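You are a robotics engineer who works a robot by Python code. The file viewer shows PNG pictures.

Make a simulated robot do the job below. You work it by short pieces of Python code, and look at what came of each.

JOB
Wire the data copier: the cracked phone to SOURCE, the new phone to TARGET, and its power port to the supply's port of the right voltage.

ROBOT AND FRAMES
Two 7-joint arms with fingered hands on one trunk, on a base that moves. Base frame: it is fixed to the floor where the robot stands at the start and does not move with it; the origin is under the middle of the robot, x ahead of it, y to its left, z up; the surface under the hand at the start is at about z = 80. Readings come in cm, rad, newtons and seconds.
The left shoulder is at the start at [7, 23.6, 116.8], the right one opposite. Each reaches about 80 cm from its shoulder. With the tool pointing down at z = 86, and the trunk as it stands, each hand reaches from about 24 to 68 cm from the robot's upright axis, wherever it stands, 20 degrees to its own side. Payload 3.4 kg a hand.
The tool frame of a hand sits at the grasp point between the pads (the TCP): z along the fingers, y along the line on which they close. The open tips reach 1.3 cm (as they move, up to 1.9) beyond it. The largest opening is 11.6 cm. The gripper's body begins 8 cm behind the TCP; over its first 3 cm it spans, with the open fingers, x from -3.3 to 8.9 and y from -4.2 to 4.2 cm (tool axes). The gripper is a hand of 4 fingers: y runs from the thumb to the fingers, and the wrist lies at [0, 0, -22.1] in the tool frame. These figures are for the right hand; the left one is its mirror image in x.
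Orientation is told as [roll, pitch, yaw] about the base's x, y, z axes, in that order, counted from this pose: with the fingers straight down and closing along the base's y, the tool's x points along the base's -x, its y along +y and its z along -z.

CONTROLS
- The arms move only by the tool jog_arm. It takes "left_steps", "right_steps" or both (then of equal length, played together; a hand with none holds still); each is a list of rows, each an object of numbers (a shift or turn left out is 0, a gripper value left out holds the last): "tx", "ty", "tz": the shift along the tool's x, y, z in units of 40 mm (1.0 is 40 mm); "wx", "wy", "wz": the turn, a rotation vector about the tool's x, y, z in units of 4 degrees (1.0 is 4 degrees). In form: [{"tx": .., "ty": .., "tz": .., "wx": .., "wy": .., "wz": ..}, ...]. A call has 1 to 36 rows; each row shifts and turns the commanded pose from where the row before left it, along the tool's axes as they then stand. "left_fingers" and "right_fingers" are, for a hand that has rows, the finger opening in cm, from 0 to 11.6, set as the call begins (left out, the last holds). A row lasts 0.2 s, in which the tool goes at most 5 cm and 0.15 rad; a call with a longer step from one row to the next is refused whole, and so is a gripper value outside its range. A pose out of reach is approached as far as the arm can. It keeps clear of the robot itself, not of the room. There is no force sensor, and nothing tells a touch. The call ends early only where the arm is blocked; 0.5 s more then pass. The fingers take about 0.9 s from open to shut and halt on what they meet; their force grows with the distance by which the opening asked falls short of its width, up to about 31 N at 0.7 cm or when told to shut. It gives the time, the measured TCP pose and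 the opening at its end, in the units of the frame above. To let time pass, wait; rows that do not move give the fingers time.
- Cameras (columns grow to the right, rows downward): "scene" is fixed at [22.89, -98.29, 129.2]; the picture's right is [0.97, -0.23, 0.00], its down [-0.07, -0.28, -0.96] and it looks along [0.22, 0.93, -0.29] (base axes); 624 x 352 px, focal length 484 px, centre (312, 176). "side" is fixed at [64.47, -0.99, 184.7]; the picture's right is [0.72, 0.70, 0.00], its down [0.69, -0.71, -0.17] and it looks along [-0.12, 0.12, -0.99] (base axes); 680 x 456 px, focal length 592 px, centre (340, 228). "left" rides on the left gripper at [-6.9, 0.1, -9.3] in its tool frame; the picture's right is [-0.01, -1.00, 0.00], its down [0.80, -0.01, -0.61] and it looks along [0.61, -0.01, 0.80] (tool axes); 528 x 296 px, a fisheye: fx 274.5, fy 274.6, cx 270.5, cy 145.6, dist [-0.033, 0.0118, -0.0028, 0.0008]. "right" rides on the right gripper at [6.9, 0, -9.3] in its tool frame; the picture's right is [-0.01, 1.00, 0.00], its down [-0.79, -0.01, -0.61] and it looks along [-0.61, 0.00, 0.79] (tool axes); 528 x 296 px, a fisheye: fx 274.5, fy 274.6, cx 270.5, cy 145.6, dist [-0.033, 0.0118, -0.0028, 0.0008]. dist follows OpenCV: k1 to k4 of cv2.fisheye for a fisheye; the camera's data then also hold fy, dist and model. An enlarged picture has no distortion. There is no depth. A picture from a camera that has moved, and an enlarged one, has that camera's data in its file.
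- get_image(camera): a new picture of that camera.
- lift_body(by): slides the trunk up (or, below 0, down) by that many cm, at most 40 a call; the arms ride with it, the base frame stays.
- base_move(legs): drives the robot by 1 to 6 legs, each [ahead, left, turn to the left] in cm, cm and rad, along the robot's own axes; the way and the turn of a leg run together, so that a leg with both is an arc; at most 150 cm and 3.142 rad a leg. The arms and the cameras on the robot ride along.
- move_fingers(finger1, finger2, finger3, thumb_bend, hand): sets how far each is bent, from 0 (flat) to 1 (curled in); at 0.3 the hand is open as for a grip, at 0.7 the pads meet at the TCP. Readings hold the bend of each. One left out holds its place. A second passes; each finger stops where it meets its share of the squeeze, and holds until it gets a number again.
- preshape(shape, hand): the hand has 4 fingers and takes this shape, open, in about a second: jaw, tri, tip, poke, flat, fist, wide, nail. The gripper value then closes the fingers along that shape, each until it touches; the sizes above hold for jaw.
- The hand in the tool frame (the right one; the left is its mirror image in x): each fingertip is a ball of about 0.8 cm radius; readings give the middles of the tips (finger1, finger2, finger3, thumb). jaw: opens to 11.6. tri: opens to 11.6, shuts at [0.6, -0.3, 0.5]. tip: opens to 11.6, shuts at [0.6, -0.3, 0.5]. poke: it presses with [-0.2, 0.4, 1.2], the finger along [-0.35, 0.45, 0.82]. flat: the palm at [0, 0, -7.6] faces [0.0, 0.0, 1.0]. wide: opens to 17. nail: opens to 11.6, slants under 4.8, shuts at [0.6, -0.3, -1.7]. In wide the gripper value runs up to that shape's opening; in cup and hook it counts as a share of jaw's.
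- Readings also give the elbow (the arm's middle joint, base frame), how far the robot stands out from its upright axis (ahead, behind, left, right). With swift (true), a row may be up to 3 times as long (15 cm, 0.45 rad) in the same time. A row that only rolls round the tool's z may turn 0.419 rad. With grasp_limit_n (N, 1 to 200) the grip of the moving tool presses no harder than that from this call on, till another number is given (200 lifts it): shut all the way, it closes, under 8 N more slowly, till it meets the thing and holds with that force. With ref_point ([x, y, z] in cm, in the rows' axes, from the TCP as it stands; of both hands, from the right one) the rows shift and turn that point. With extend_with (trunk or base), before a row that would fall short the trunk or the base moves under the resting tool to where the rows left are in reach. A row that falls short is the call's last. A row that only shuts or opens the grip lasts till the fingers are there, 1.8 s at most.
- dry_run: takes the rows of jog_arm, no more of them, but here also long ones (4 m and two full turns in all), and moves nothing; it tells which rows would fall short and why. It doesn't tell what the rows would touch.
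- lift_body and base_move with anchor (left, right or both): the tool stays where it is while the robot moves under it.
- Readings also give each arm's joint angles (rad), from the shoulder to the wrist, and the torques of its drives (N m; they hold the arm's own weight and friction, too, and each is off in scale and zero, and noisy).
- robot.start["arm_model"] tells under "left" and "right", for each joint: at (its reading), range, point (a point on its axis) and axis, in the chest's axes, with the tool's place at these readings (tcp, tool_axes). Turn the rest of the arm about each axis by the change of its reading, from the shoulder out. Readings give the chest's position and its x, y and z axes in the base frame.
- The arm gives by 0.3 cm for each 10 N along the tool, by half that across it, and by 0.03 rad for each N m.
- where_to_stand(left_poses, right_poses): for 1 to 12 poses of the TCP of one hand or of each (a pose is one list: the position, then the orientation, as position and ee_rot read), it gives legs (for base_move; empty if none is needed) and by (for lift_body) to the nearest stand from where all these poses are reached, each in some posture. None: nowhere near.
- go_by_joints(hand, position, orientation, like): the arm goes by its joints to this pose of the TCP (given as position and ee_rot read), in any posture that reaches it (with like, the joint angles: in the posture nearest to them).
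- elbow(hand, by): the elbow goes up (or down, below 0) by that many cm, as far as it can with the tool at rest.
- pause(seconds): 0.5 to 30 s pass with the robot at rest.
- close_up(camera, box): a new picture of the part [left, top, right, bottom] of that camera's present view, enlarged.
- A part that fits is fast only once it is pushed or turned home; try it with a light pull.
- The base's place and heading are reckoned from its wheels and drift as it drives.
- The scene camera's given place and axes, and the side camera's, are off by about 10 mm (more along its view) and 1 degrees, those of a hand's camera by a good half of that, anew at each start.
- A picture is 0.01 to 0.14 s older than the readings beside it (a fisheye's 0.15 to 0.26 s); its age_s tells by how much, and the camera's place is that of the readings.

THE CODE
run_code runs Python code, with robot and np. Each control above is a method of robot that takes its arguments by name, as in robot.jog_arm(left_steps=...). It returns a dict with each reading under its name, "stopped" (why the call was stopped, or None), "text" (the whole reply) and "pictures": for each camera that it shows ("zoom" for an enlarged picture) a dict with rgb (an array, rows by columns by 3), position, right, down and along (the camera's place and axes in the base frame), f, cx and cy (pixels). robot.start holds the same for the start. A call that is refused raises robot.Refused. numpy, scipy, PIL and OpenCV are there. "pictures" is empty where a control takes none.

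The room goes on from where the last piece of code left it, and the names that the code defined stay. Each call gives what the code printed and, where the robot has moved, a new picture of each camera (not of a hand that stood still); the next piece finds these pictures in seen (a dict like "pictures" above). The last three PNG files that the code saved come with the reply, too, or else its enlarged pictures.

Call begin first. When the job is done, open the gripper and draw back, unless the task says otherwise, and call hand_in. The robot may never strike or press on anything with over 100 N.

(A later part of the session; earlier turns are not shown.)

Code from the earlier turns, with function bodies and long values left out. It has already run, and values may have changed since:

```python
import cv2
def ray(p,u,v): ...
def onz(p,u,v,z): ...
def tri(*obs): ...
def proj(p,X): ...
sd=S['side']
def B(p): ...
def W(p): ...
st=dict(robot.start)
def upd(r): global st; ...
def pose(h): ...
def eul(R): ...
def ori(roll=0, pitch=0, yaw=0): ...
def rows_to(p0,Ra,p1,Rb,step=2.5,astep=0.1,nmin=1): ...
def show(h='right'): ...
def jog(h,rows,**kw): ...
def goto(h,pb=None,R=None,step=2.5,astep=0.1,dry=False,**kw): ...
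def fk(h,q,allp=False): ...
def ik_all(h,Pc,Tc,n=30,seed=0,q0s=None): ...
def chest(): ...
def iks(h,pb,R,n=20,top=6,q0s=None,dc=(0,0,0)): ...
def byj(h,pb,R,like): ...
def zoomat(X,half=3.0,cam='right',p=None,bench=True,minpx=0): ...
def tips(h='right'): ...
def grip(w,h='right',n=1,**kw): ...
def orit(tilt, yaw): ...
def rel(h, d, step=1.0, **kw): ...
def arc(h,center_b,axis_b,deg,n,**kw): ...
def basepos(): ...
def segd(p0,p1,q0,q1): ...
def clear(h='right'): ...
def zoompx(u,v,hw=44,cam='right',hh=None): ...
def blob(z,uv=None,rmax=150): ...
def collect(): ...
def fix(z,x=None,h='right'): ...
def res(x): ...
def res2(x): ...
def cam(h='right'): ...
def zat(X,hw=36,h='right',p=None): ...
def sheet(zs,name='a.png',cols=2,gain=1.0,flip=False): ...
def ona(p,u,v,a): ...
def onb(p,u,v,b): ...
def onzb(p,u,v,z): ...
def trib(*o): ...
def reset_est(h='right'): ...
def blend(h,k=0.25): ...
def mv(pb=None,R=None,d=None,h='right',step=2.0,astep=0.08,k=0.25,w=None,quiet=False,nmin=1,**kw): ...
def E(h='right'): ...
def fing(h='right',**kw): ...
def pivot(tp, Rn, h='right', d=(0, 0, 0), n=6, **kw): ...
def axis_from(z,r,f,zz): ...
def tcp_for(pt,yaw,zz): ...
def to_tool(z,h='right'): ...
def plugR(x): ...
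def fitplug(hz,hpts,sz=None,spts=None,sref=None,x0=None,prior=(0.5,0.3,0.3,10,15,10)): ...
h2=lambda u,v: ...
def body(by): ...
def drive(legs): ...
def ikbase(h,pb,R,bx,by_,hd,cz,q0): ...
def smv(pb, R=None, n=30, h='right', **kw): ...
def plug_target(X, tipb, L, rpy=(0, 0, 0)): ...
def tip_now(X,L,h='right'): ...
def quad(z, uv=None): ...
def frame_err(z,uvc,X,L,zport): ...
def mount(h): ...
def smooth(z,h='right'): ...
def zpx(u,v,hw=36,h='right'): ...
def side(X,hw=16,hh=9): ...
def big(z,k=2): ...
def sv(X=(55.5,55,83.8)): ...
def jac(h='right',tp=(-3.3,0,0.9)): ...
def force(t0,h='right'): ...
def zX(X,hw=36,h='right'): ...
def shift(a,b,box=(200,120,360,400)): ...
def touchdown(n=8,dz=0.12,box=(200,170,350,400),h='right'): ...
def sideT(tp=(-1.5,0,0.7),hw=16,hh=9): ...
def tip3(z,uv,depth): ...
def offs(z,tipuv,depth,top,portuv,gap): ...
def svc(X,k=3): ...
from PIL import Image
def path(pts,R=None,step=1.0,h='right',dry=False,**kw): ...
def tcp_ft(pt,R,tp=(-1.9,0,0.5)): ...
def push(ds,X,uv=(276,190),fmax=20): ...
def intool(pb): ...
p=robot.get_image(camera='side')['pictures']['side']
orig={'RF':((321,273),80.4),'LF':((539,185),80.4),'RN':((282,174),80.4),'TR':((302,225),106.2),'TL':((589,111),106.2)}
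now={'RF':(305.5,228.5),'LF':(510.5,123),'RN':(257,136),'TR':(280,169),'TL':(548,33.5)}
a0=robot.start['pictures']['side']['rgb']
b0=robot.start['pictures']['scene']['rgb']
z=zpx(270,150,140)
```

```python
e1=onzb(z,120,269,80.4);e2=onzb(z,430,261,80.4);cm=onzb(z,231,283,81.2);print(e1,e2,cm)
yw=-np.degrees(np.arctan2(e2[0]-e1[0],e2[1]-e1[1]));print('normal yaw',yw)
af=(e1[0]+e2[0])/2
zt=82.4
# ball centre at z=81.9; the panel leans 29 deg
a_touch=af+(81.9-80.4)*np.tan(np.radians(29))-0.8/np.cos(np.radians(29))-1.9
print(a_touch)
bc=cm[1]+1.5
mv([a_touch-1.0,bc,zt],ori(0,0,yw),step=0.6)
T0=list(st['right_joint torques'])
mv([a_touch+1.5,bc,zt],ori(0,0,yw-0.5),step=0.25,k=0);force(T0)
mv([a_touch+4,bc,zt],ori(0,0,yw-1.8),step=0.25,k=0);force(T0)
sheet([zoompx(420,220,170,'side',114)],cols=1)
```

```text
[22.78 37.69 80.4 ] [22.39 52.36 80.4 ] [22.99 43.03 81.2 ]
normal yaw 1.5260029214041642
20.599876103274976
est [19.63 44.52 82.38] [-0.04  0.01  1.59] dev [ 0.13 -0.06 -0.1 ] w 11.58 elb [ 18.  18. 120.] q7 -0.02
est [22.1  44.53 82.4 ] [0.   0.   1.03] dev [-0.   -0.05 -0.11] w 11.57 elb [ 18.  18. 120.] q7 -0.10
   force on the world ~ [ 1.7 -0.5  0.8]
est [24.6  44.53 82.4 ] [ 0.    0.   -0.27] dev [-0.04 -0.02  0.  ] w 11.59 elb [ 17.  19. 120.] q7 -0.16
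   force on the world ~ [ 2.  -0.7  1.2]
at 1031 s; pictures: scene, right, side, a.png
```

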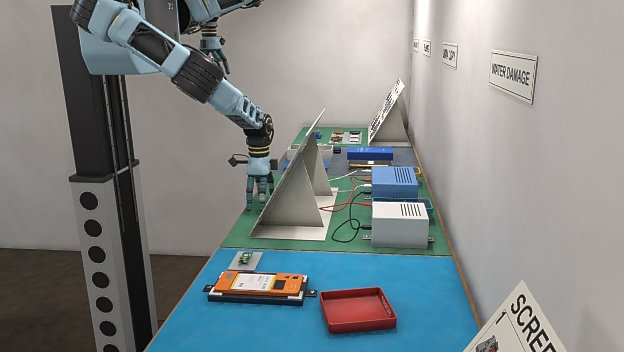

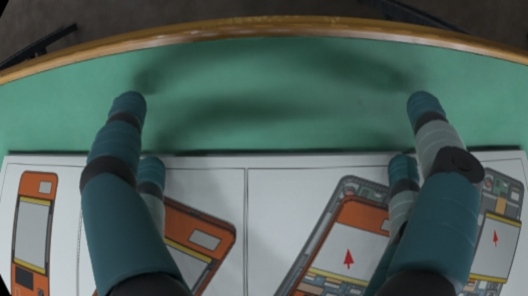

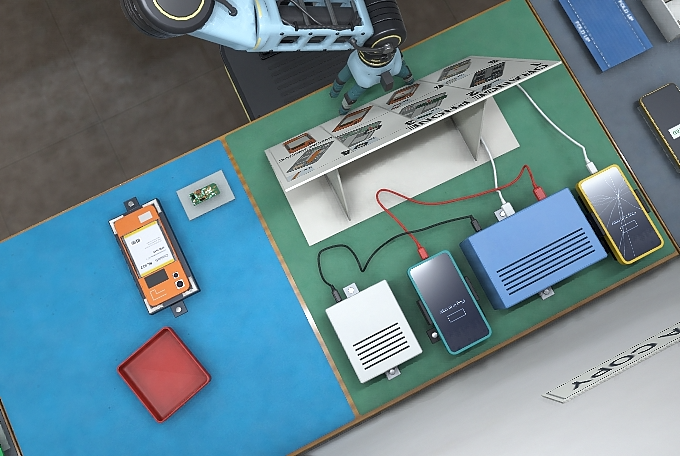

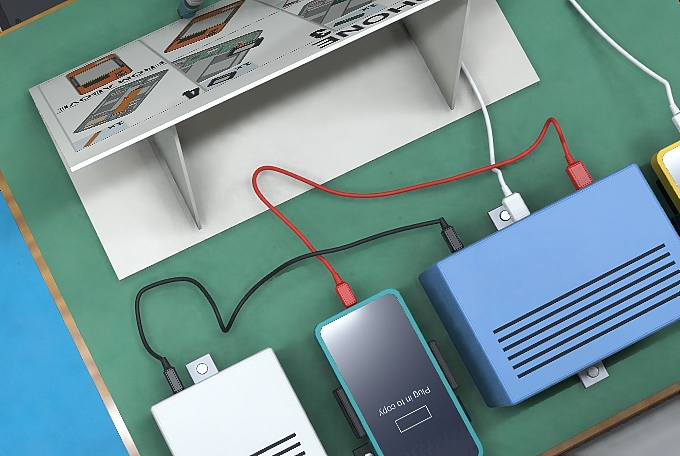

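```python
mv([a_touch+6.5,bc,zt],ori(0,0,yw-3.2),step=0.2,k=0);force(T0)
sheet([zoompx(420,220,170,'side',114),zoompx(345,210,50,'scene',36)],cols=2)
```

```text
est [27.1  44.53 82.4 ] [ 0.    0.   -1.67] dev [-0.17 -0.04 -0.08] w 11.57 elb [ 18.  20. 120.] q7 -0.23
   force on the world ~ [ 1.9 -0.3  0.8]
at 1034 s; pictures: scene, right, side, a.png
```

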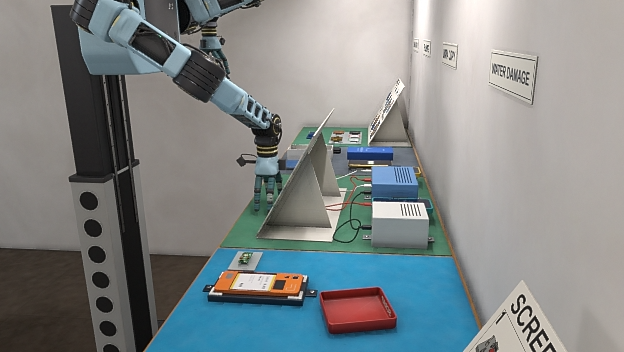

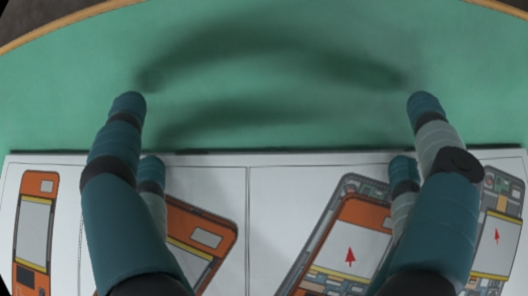

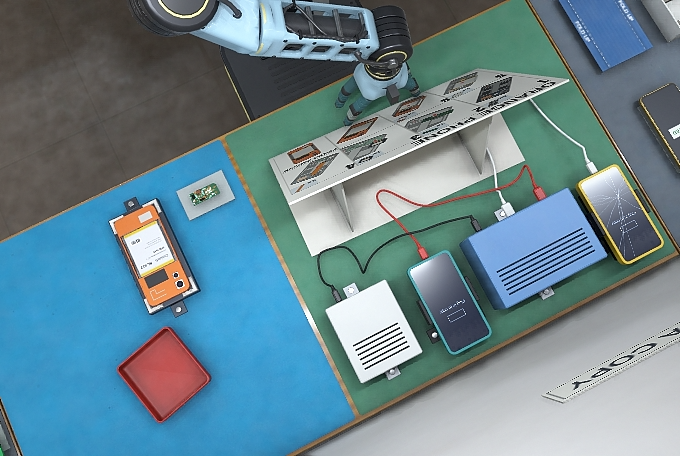

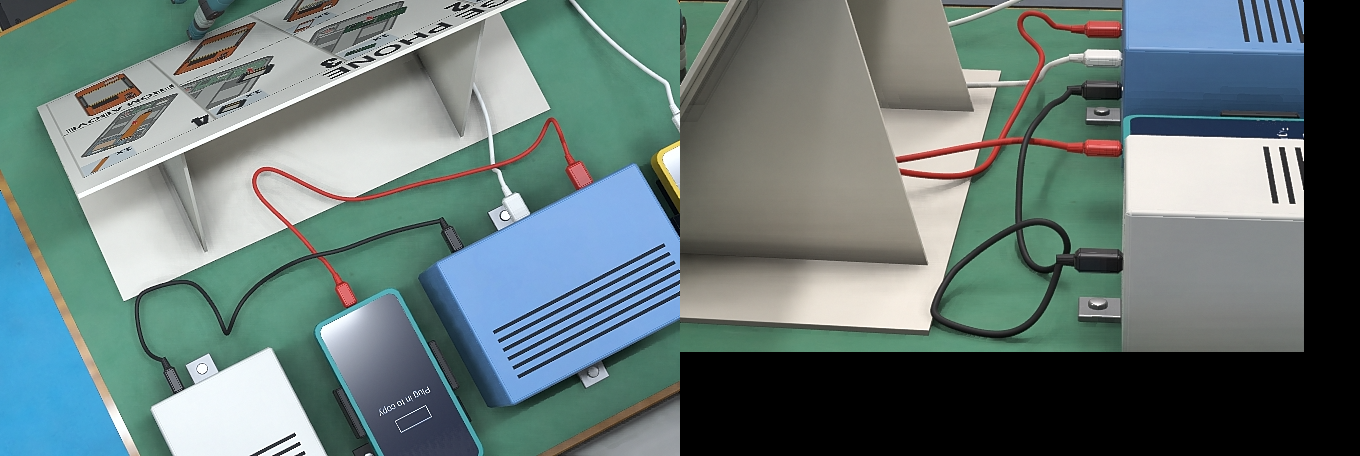

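```python
def signoff(now):
    for k in now:
        o=onzb(sd,*orig[k][0],orig[k][1]);n=onzb(sd,*now[k],orig[k][1]);print(k,(o-n)[:2].round(1))
signoff({'RF':(312,256.5),'LF':(525,160),'TR':(290,204),'TL':(569,79)})
mv([a_touch+8.3,bc,zt],ori(0,0,yw-4.3),step=0.2,k=0);force(T0)
A=[zoompx(420,220,170,'side',114),zoompx(345,210,50,'scene',36)]
sheet(A,cols=2)
```

```text
RF [3.3 0.1]
LF [ 5.2 -0. ]
TR [3.3 0.2]
TL [5.3 0.1]
est [28.9  44.53 82.4 ] [ 0.    0.   -2.77] dev [ 0.15  0.05 -0.02] w 11.58 elb [ 18.  20. 120.] q7 -0.29
   force on the world ~ [ 2.1 -1.4  1. ]
at 1037 s; pictures: scene, right, side, a.png
```

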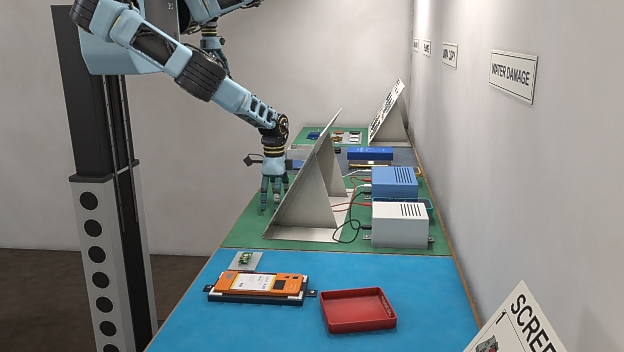

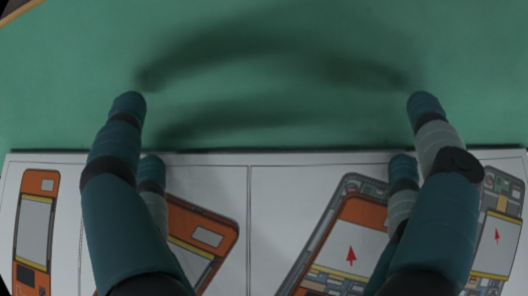

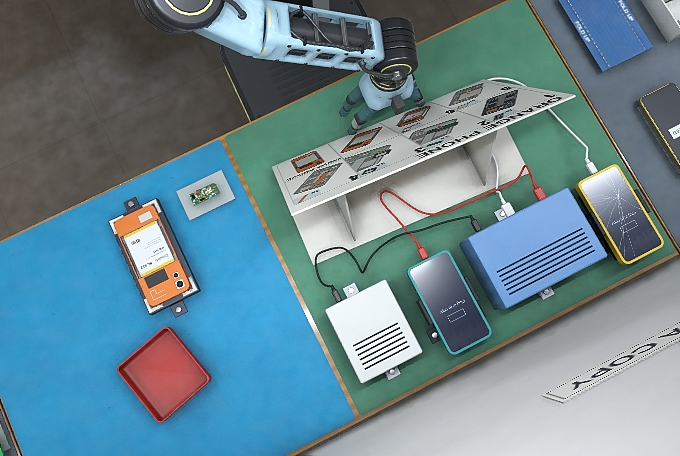

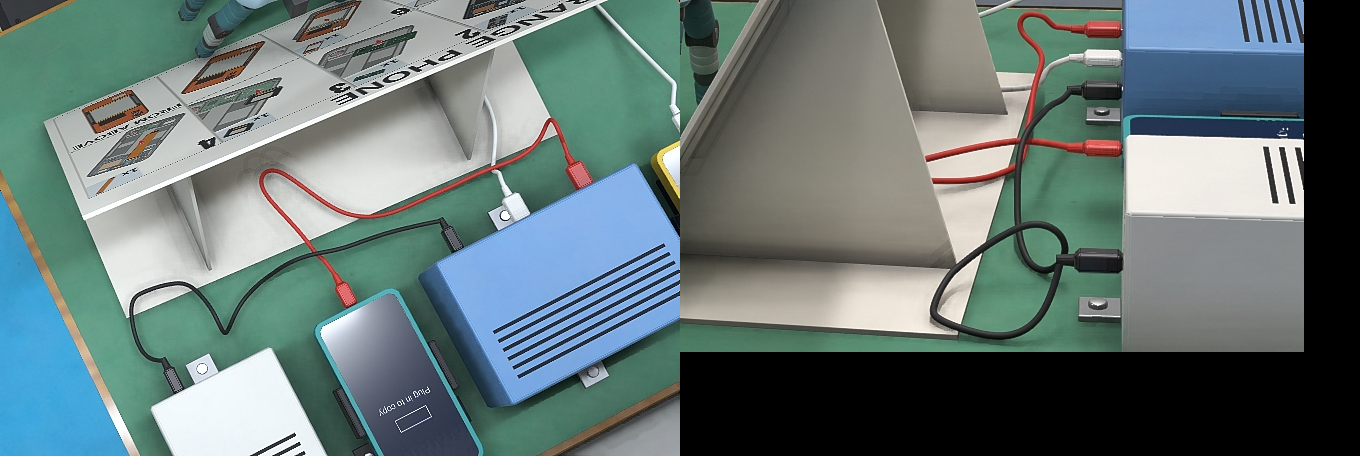

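```python
mv([a_touch+9.3,bc,zt],ori(0,0,yw-4.8),step=0.2,k=0);force(T0)
mv(d=[-3,0,1.0],step=0.6)
smv([14,36,100],ori(0,0,0),n=18)
p=robot.get_image(camera='side')['pictures']['side']
Image.fromarray(p['rgb']).resize((1360,912),Image.BICUBIC).save('a.png')
```

```text
est [29.9  44.53 82.4 ] [ 0.    0.   -3.27] dev [-0.01 -0.13  0.12] w 11.58 elb [ 18.  21. 120.] q7 -0.33
   force on the world ~ [ 2.7 -1.3  0.3]
est [26.93 44.52 83.38] [-0.    0.04 -3.22] dev [ 0.13 -0.07 -0.07] w 11.58 elb [ 18.  19. 120.] q7 -0.18
right t 1044.1 bench p [14.03 35.97 99.98] rpy [ 0.29  0.06 -0.41] w 11.58 elbow [ 17.24   5.91 128.52] wrist [ 14.05  35.86 122.08] q [ 1.35  0.66 -1.88  2.37  1.13 -1.4   0.2 ]
at 1044 s; pictures: scene, right, side, a.png
```

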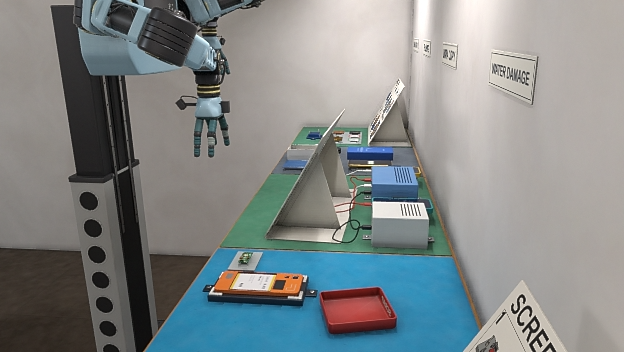

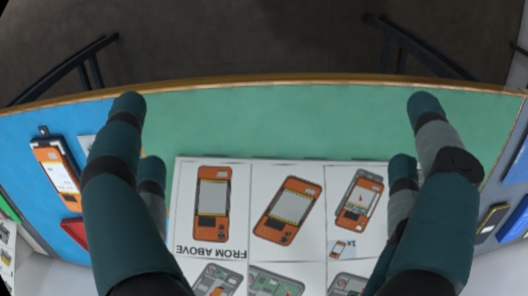

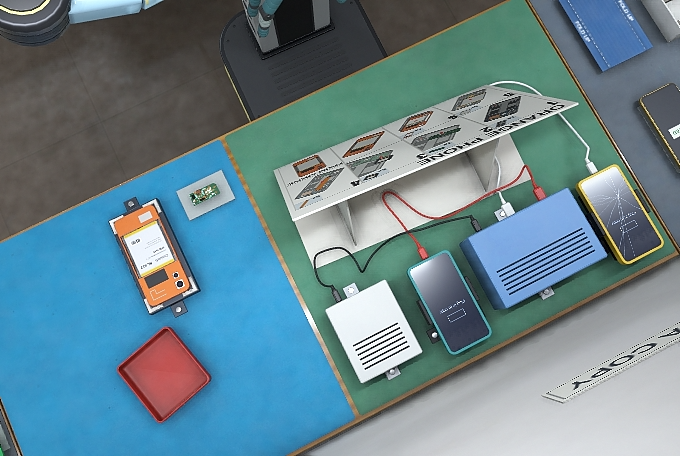

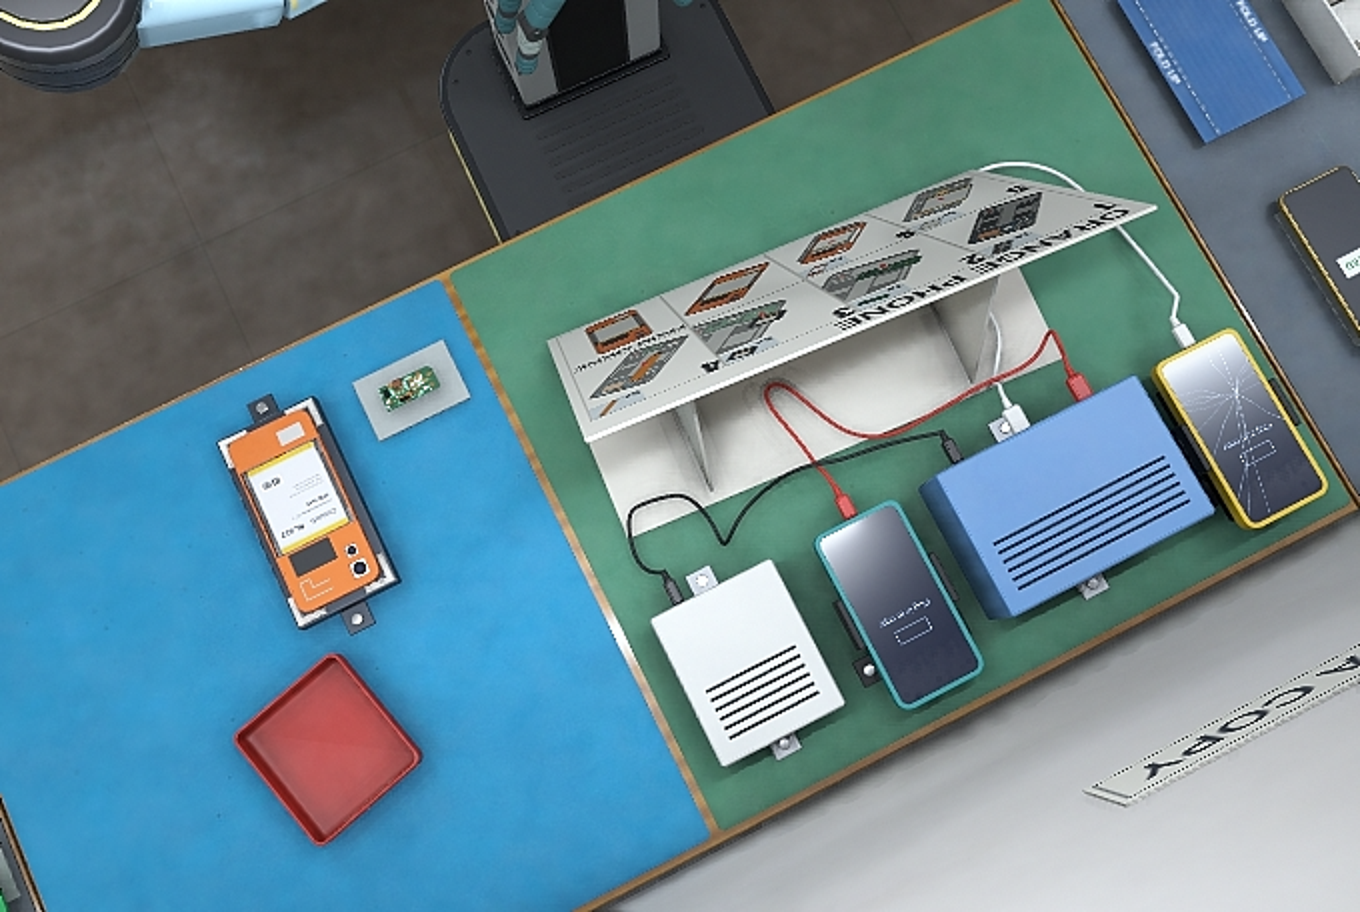

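```python
upd(robot.pause(seconds=5))
signoff({'RN':(274,170),'TR':(292.5,220),'TL':(579,103.5)})
zs=[side([55,b_,84],13,7) for b_ in (22.4,38.2,51.5,66)]
sheet(zs,'a.png',cols=2,gain=1.15)
sheet([zoompx(380,272,62,'side',42),zoompx(535,200,75,'side',50)],'b.png',cols=2,gain=1.1)
p=robot.get_image(camera='side')['pictures']['side']['rgb'];q=robot.get_image(camera='scene')['pictures']['scene']['rgb']
d1=np.abs(cv2.GaussianBlur(p,(3,3),0).astype(int)-cv2.GaussianBlur(a0,(3,3),0).astype(int)).max(2)
d2=np.abs(cv2.GaussianBlur(q,(3,3),0).astype(int)-cv2.GaussianBlur(b0,(3,3),0).astype(int)).max(2)
sheet([np.dstack([np.clip(d1*3,0,255)]*3),np.dstack([np.clip(d2*3,0,255)]*3)],'c.png',cols=2)
print(st['right_gripper_width'],st['left_gripper_width'],B(st['right_position']),B(st['left_position']))
```

```text
RN [1.3 1. ]
TR [1.2 0.8]
TL [1.6 0.7]
11.58 11.61 [ 13.99  35.96 100.01] [ -8.73 104.35 114.63]
at 1049 s; pictures: scene, side, a.png, b.png, c.png
```

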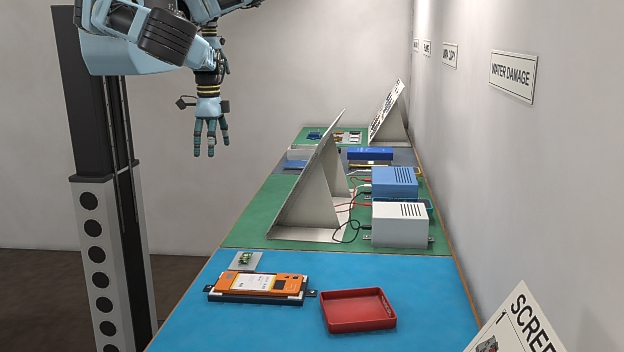

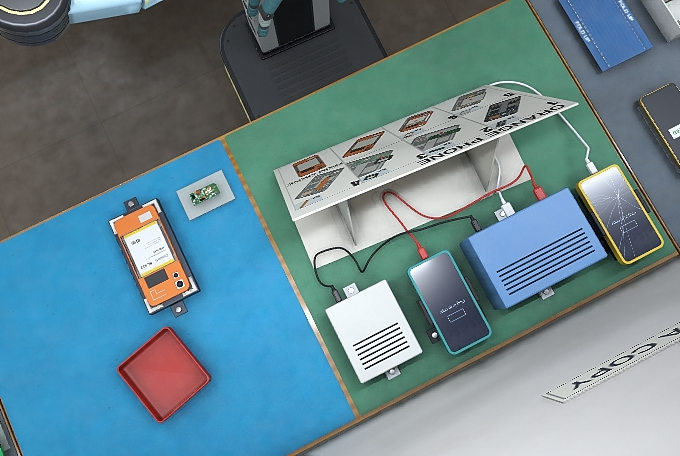

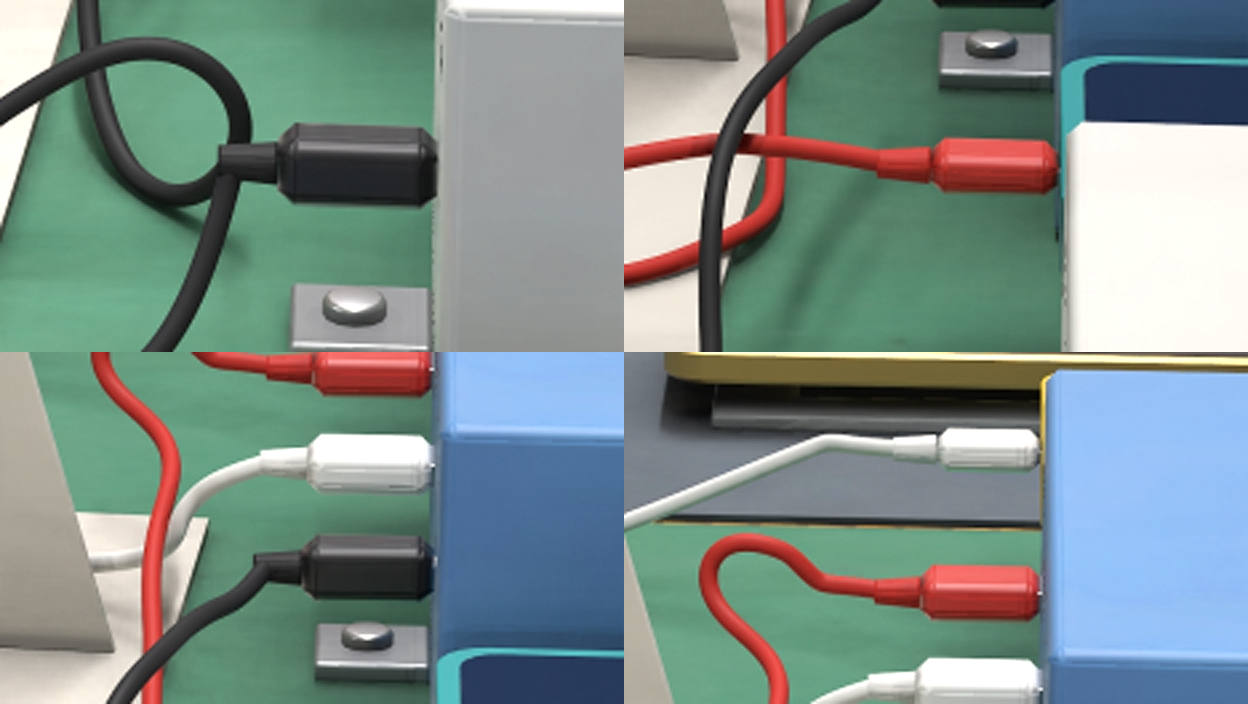

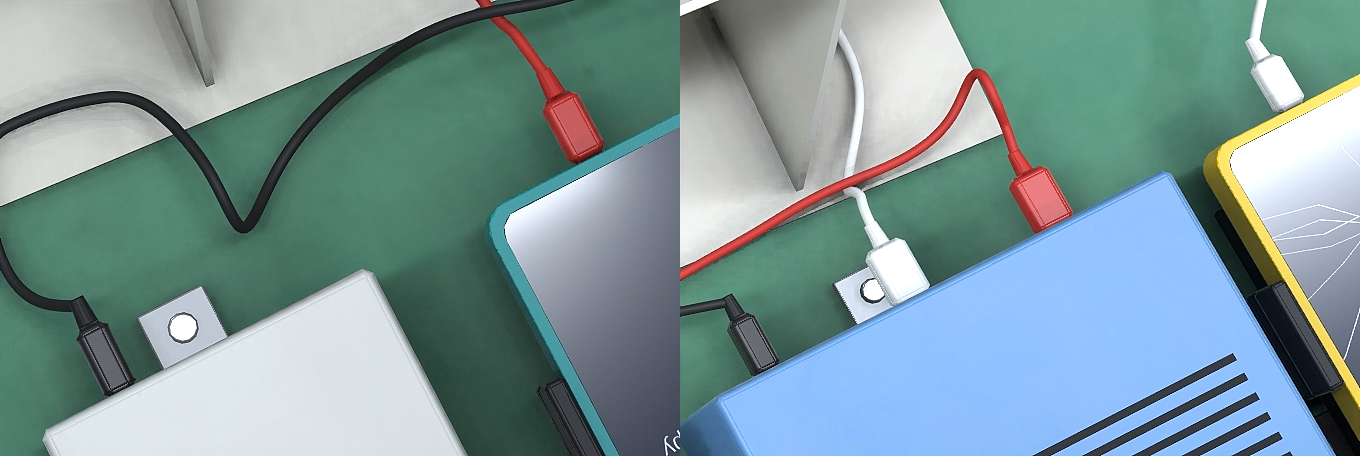

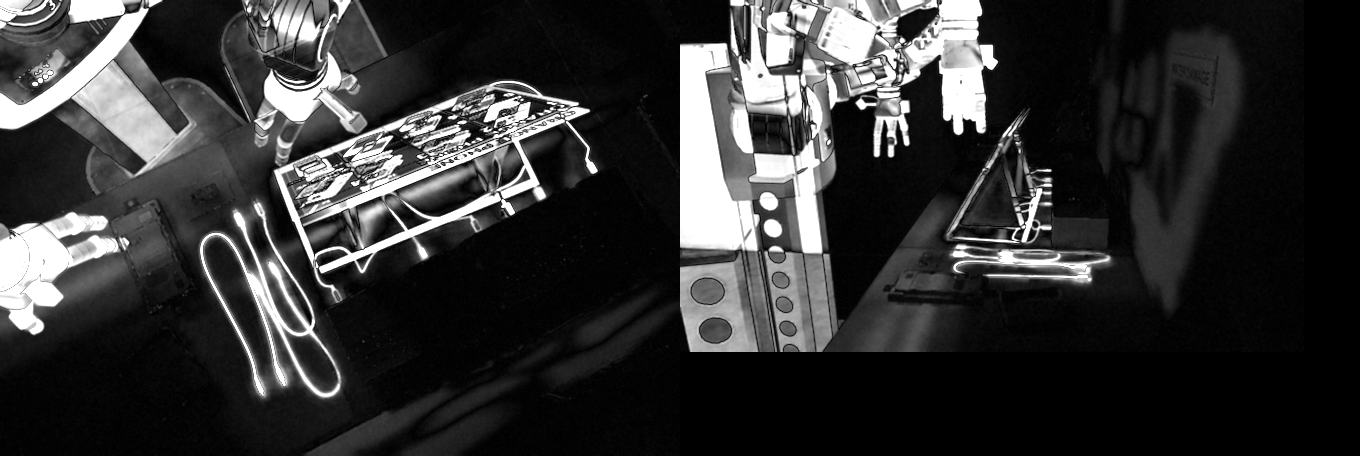

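Request:
hand_in()

```text
Handed in.
```

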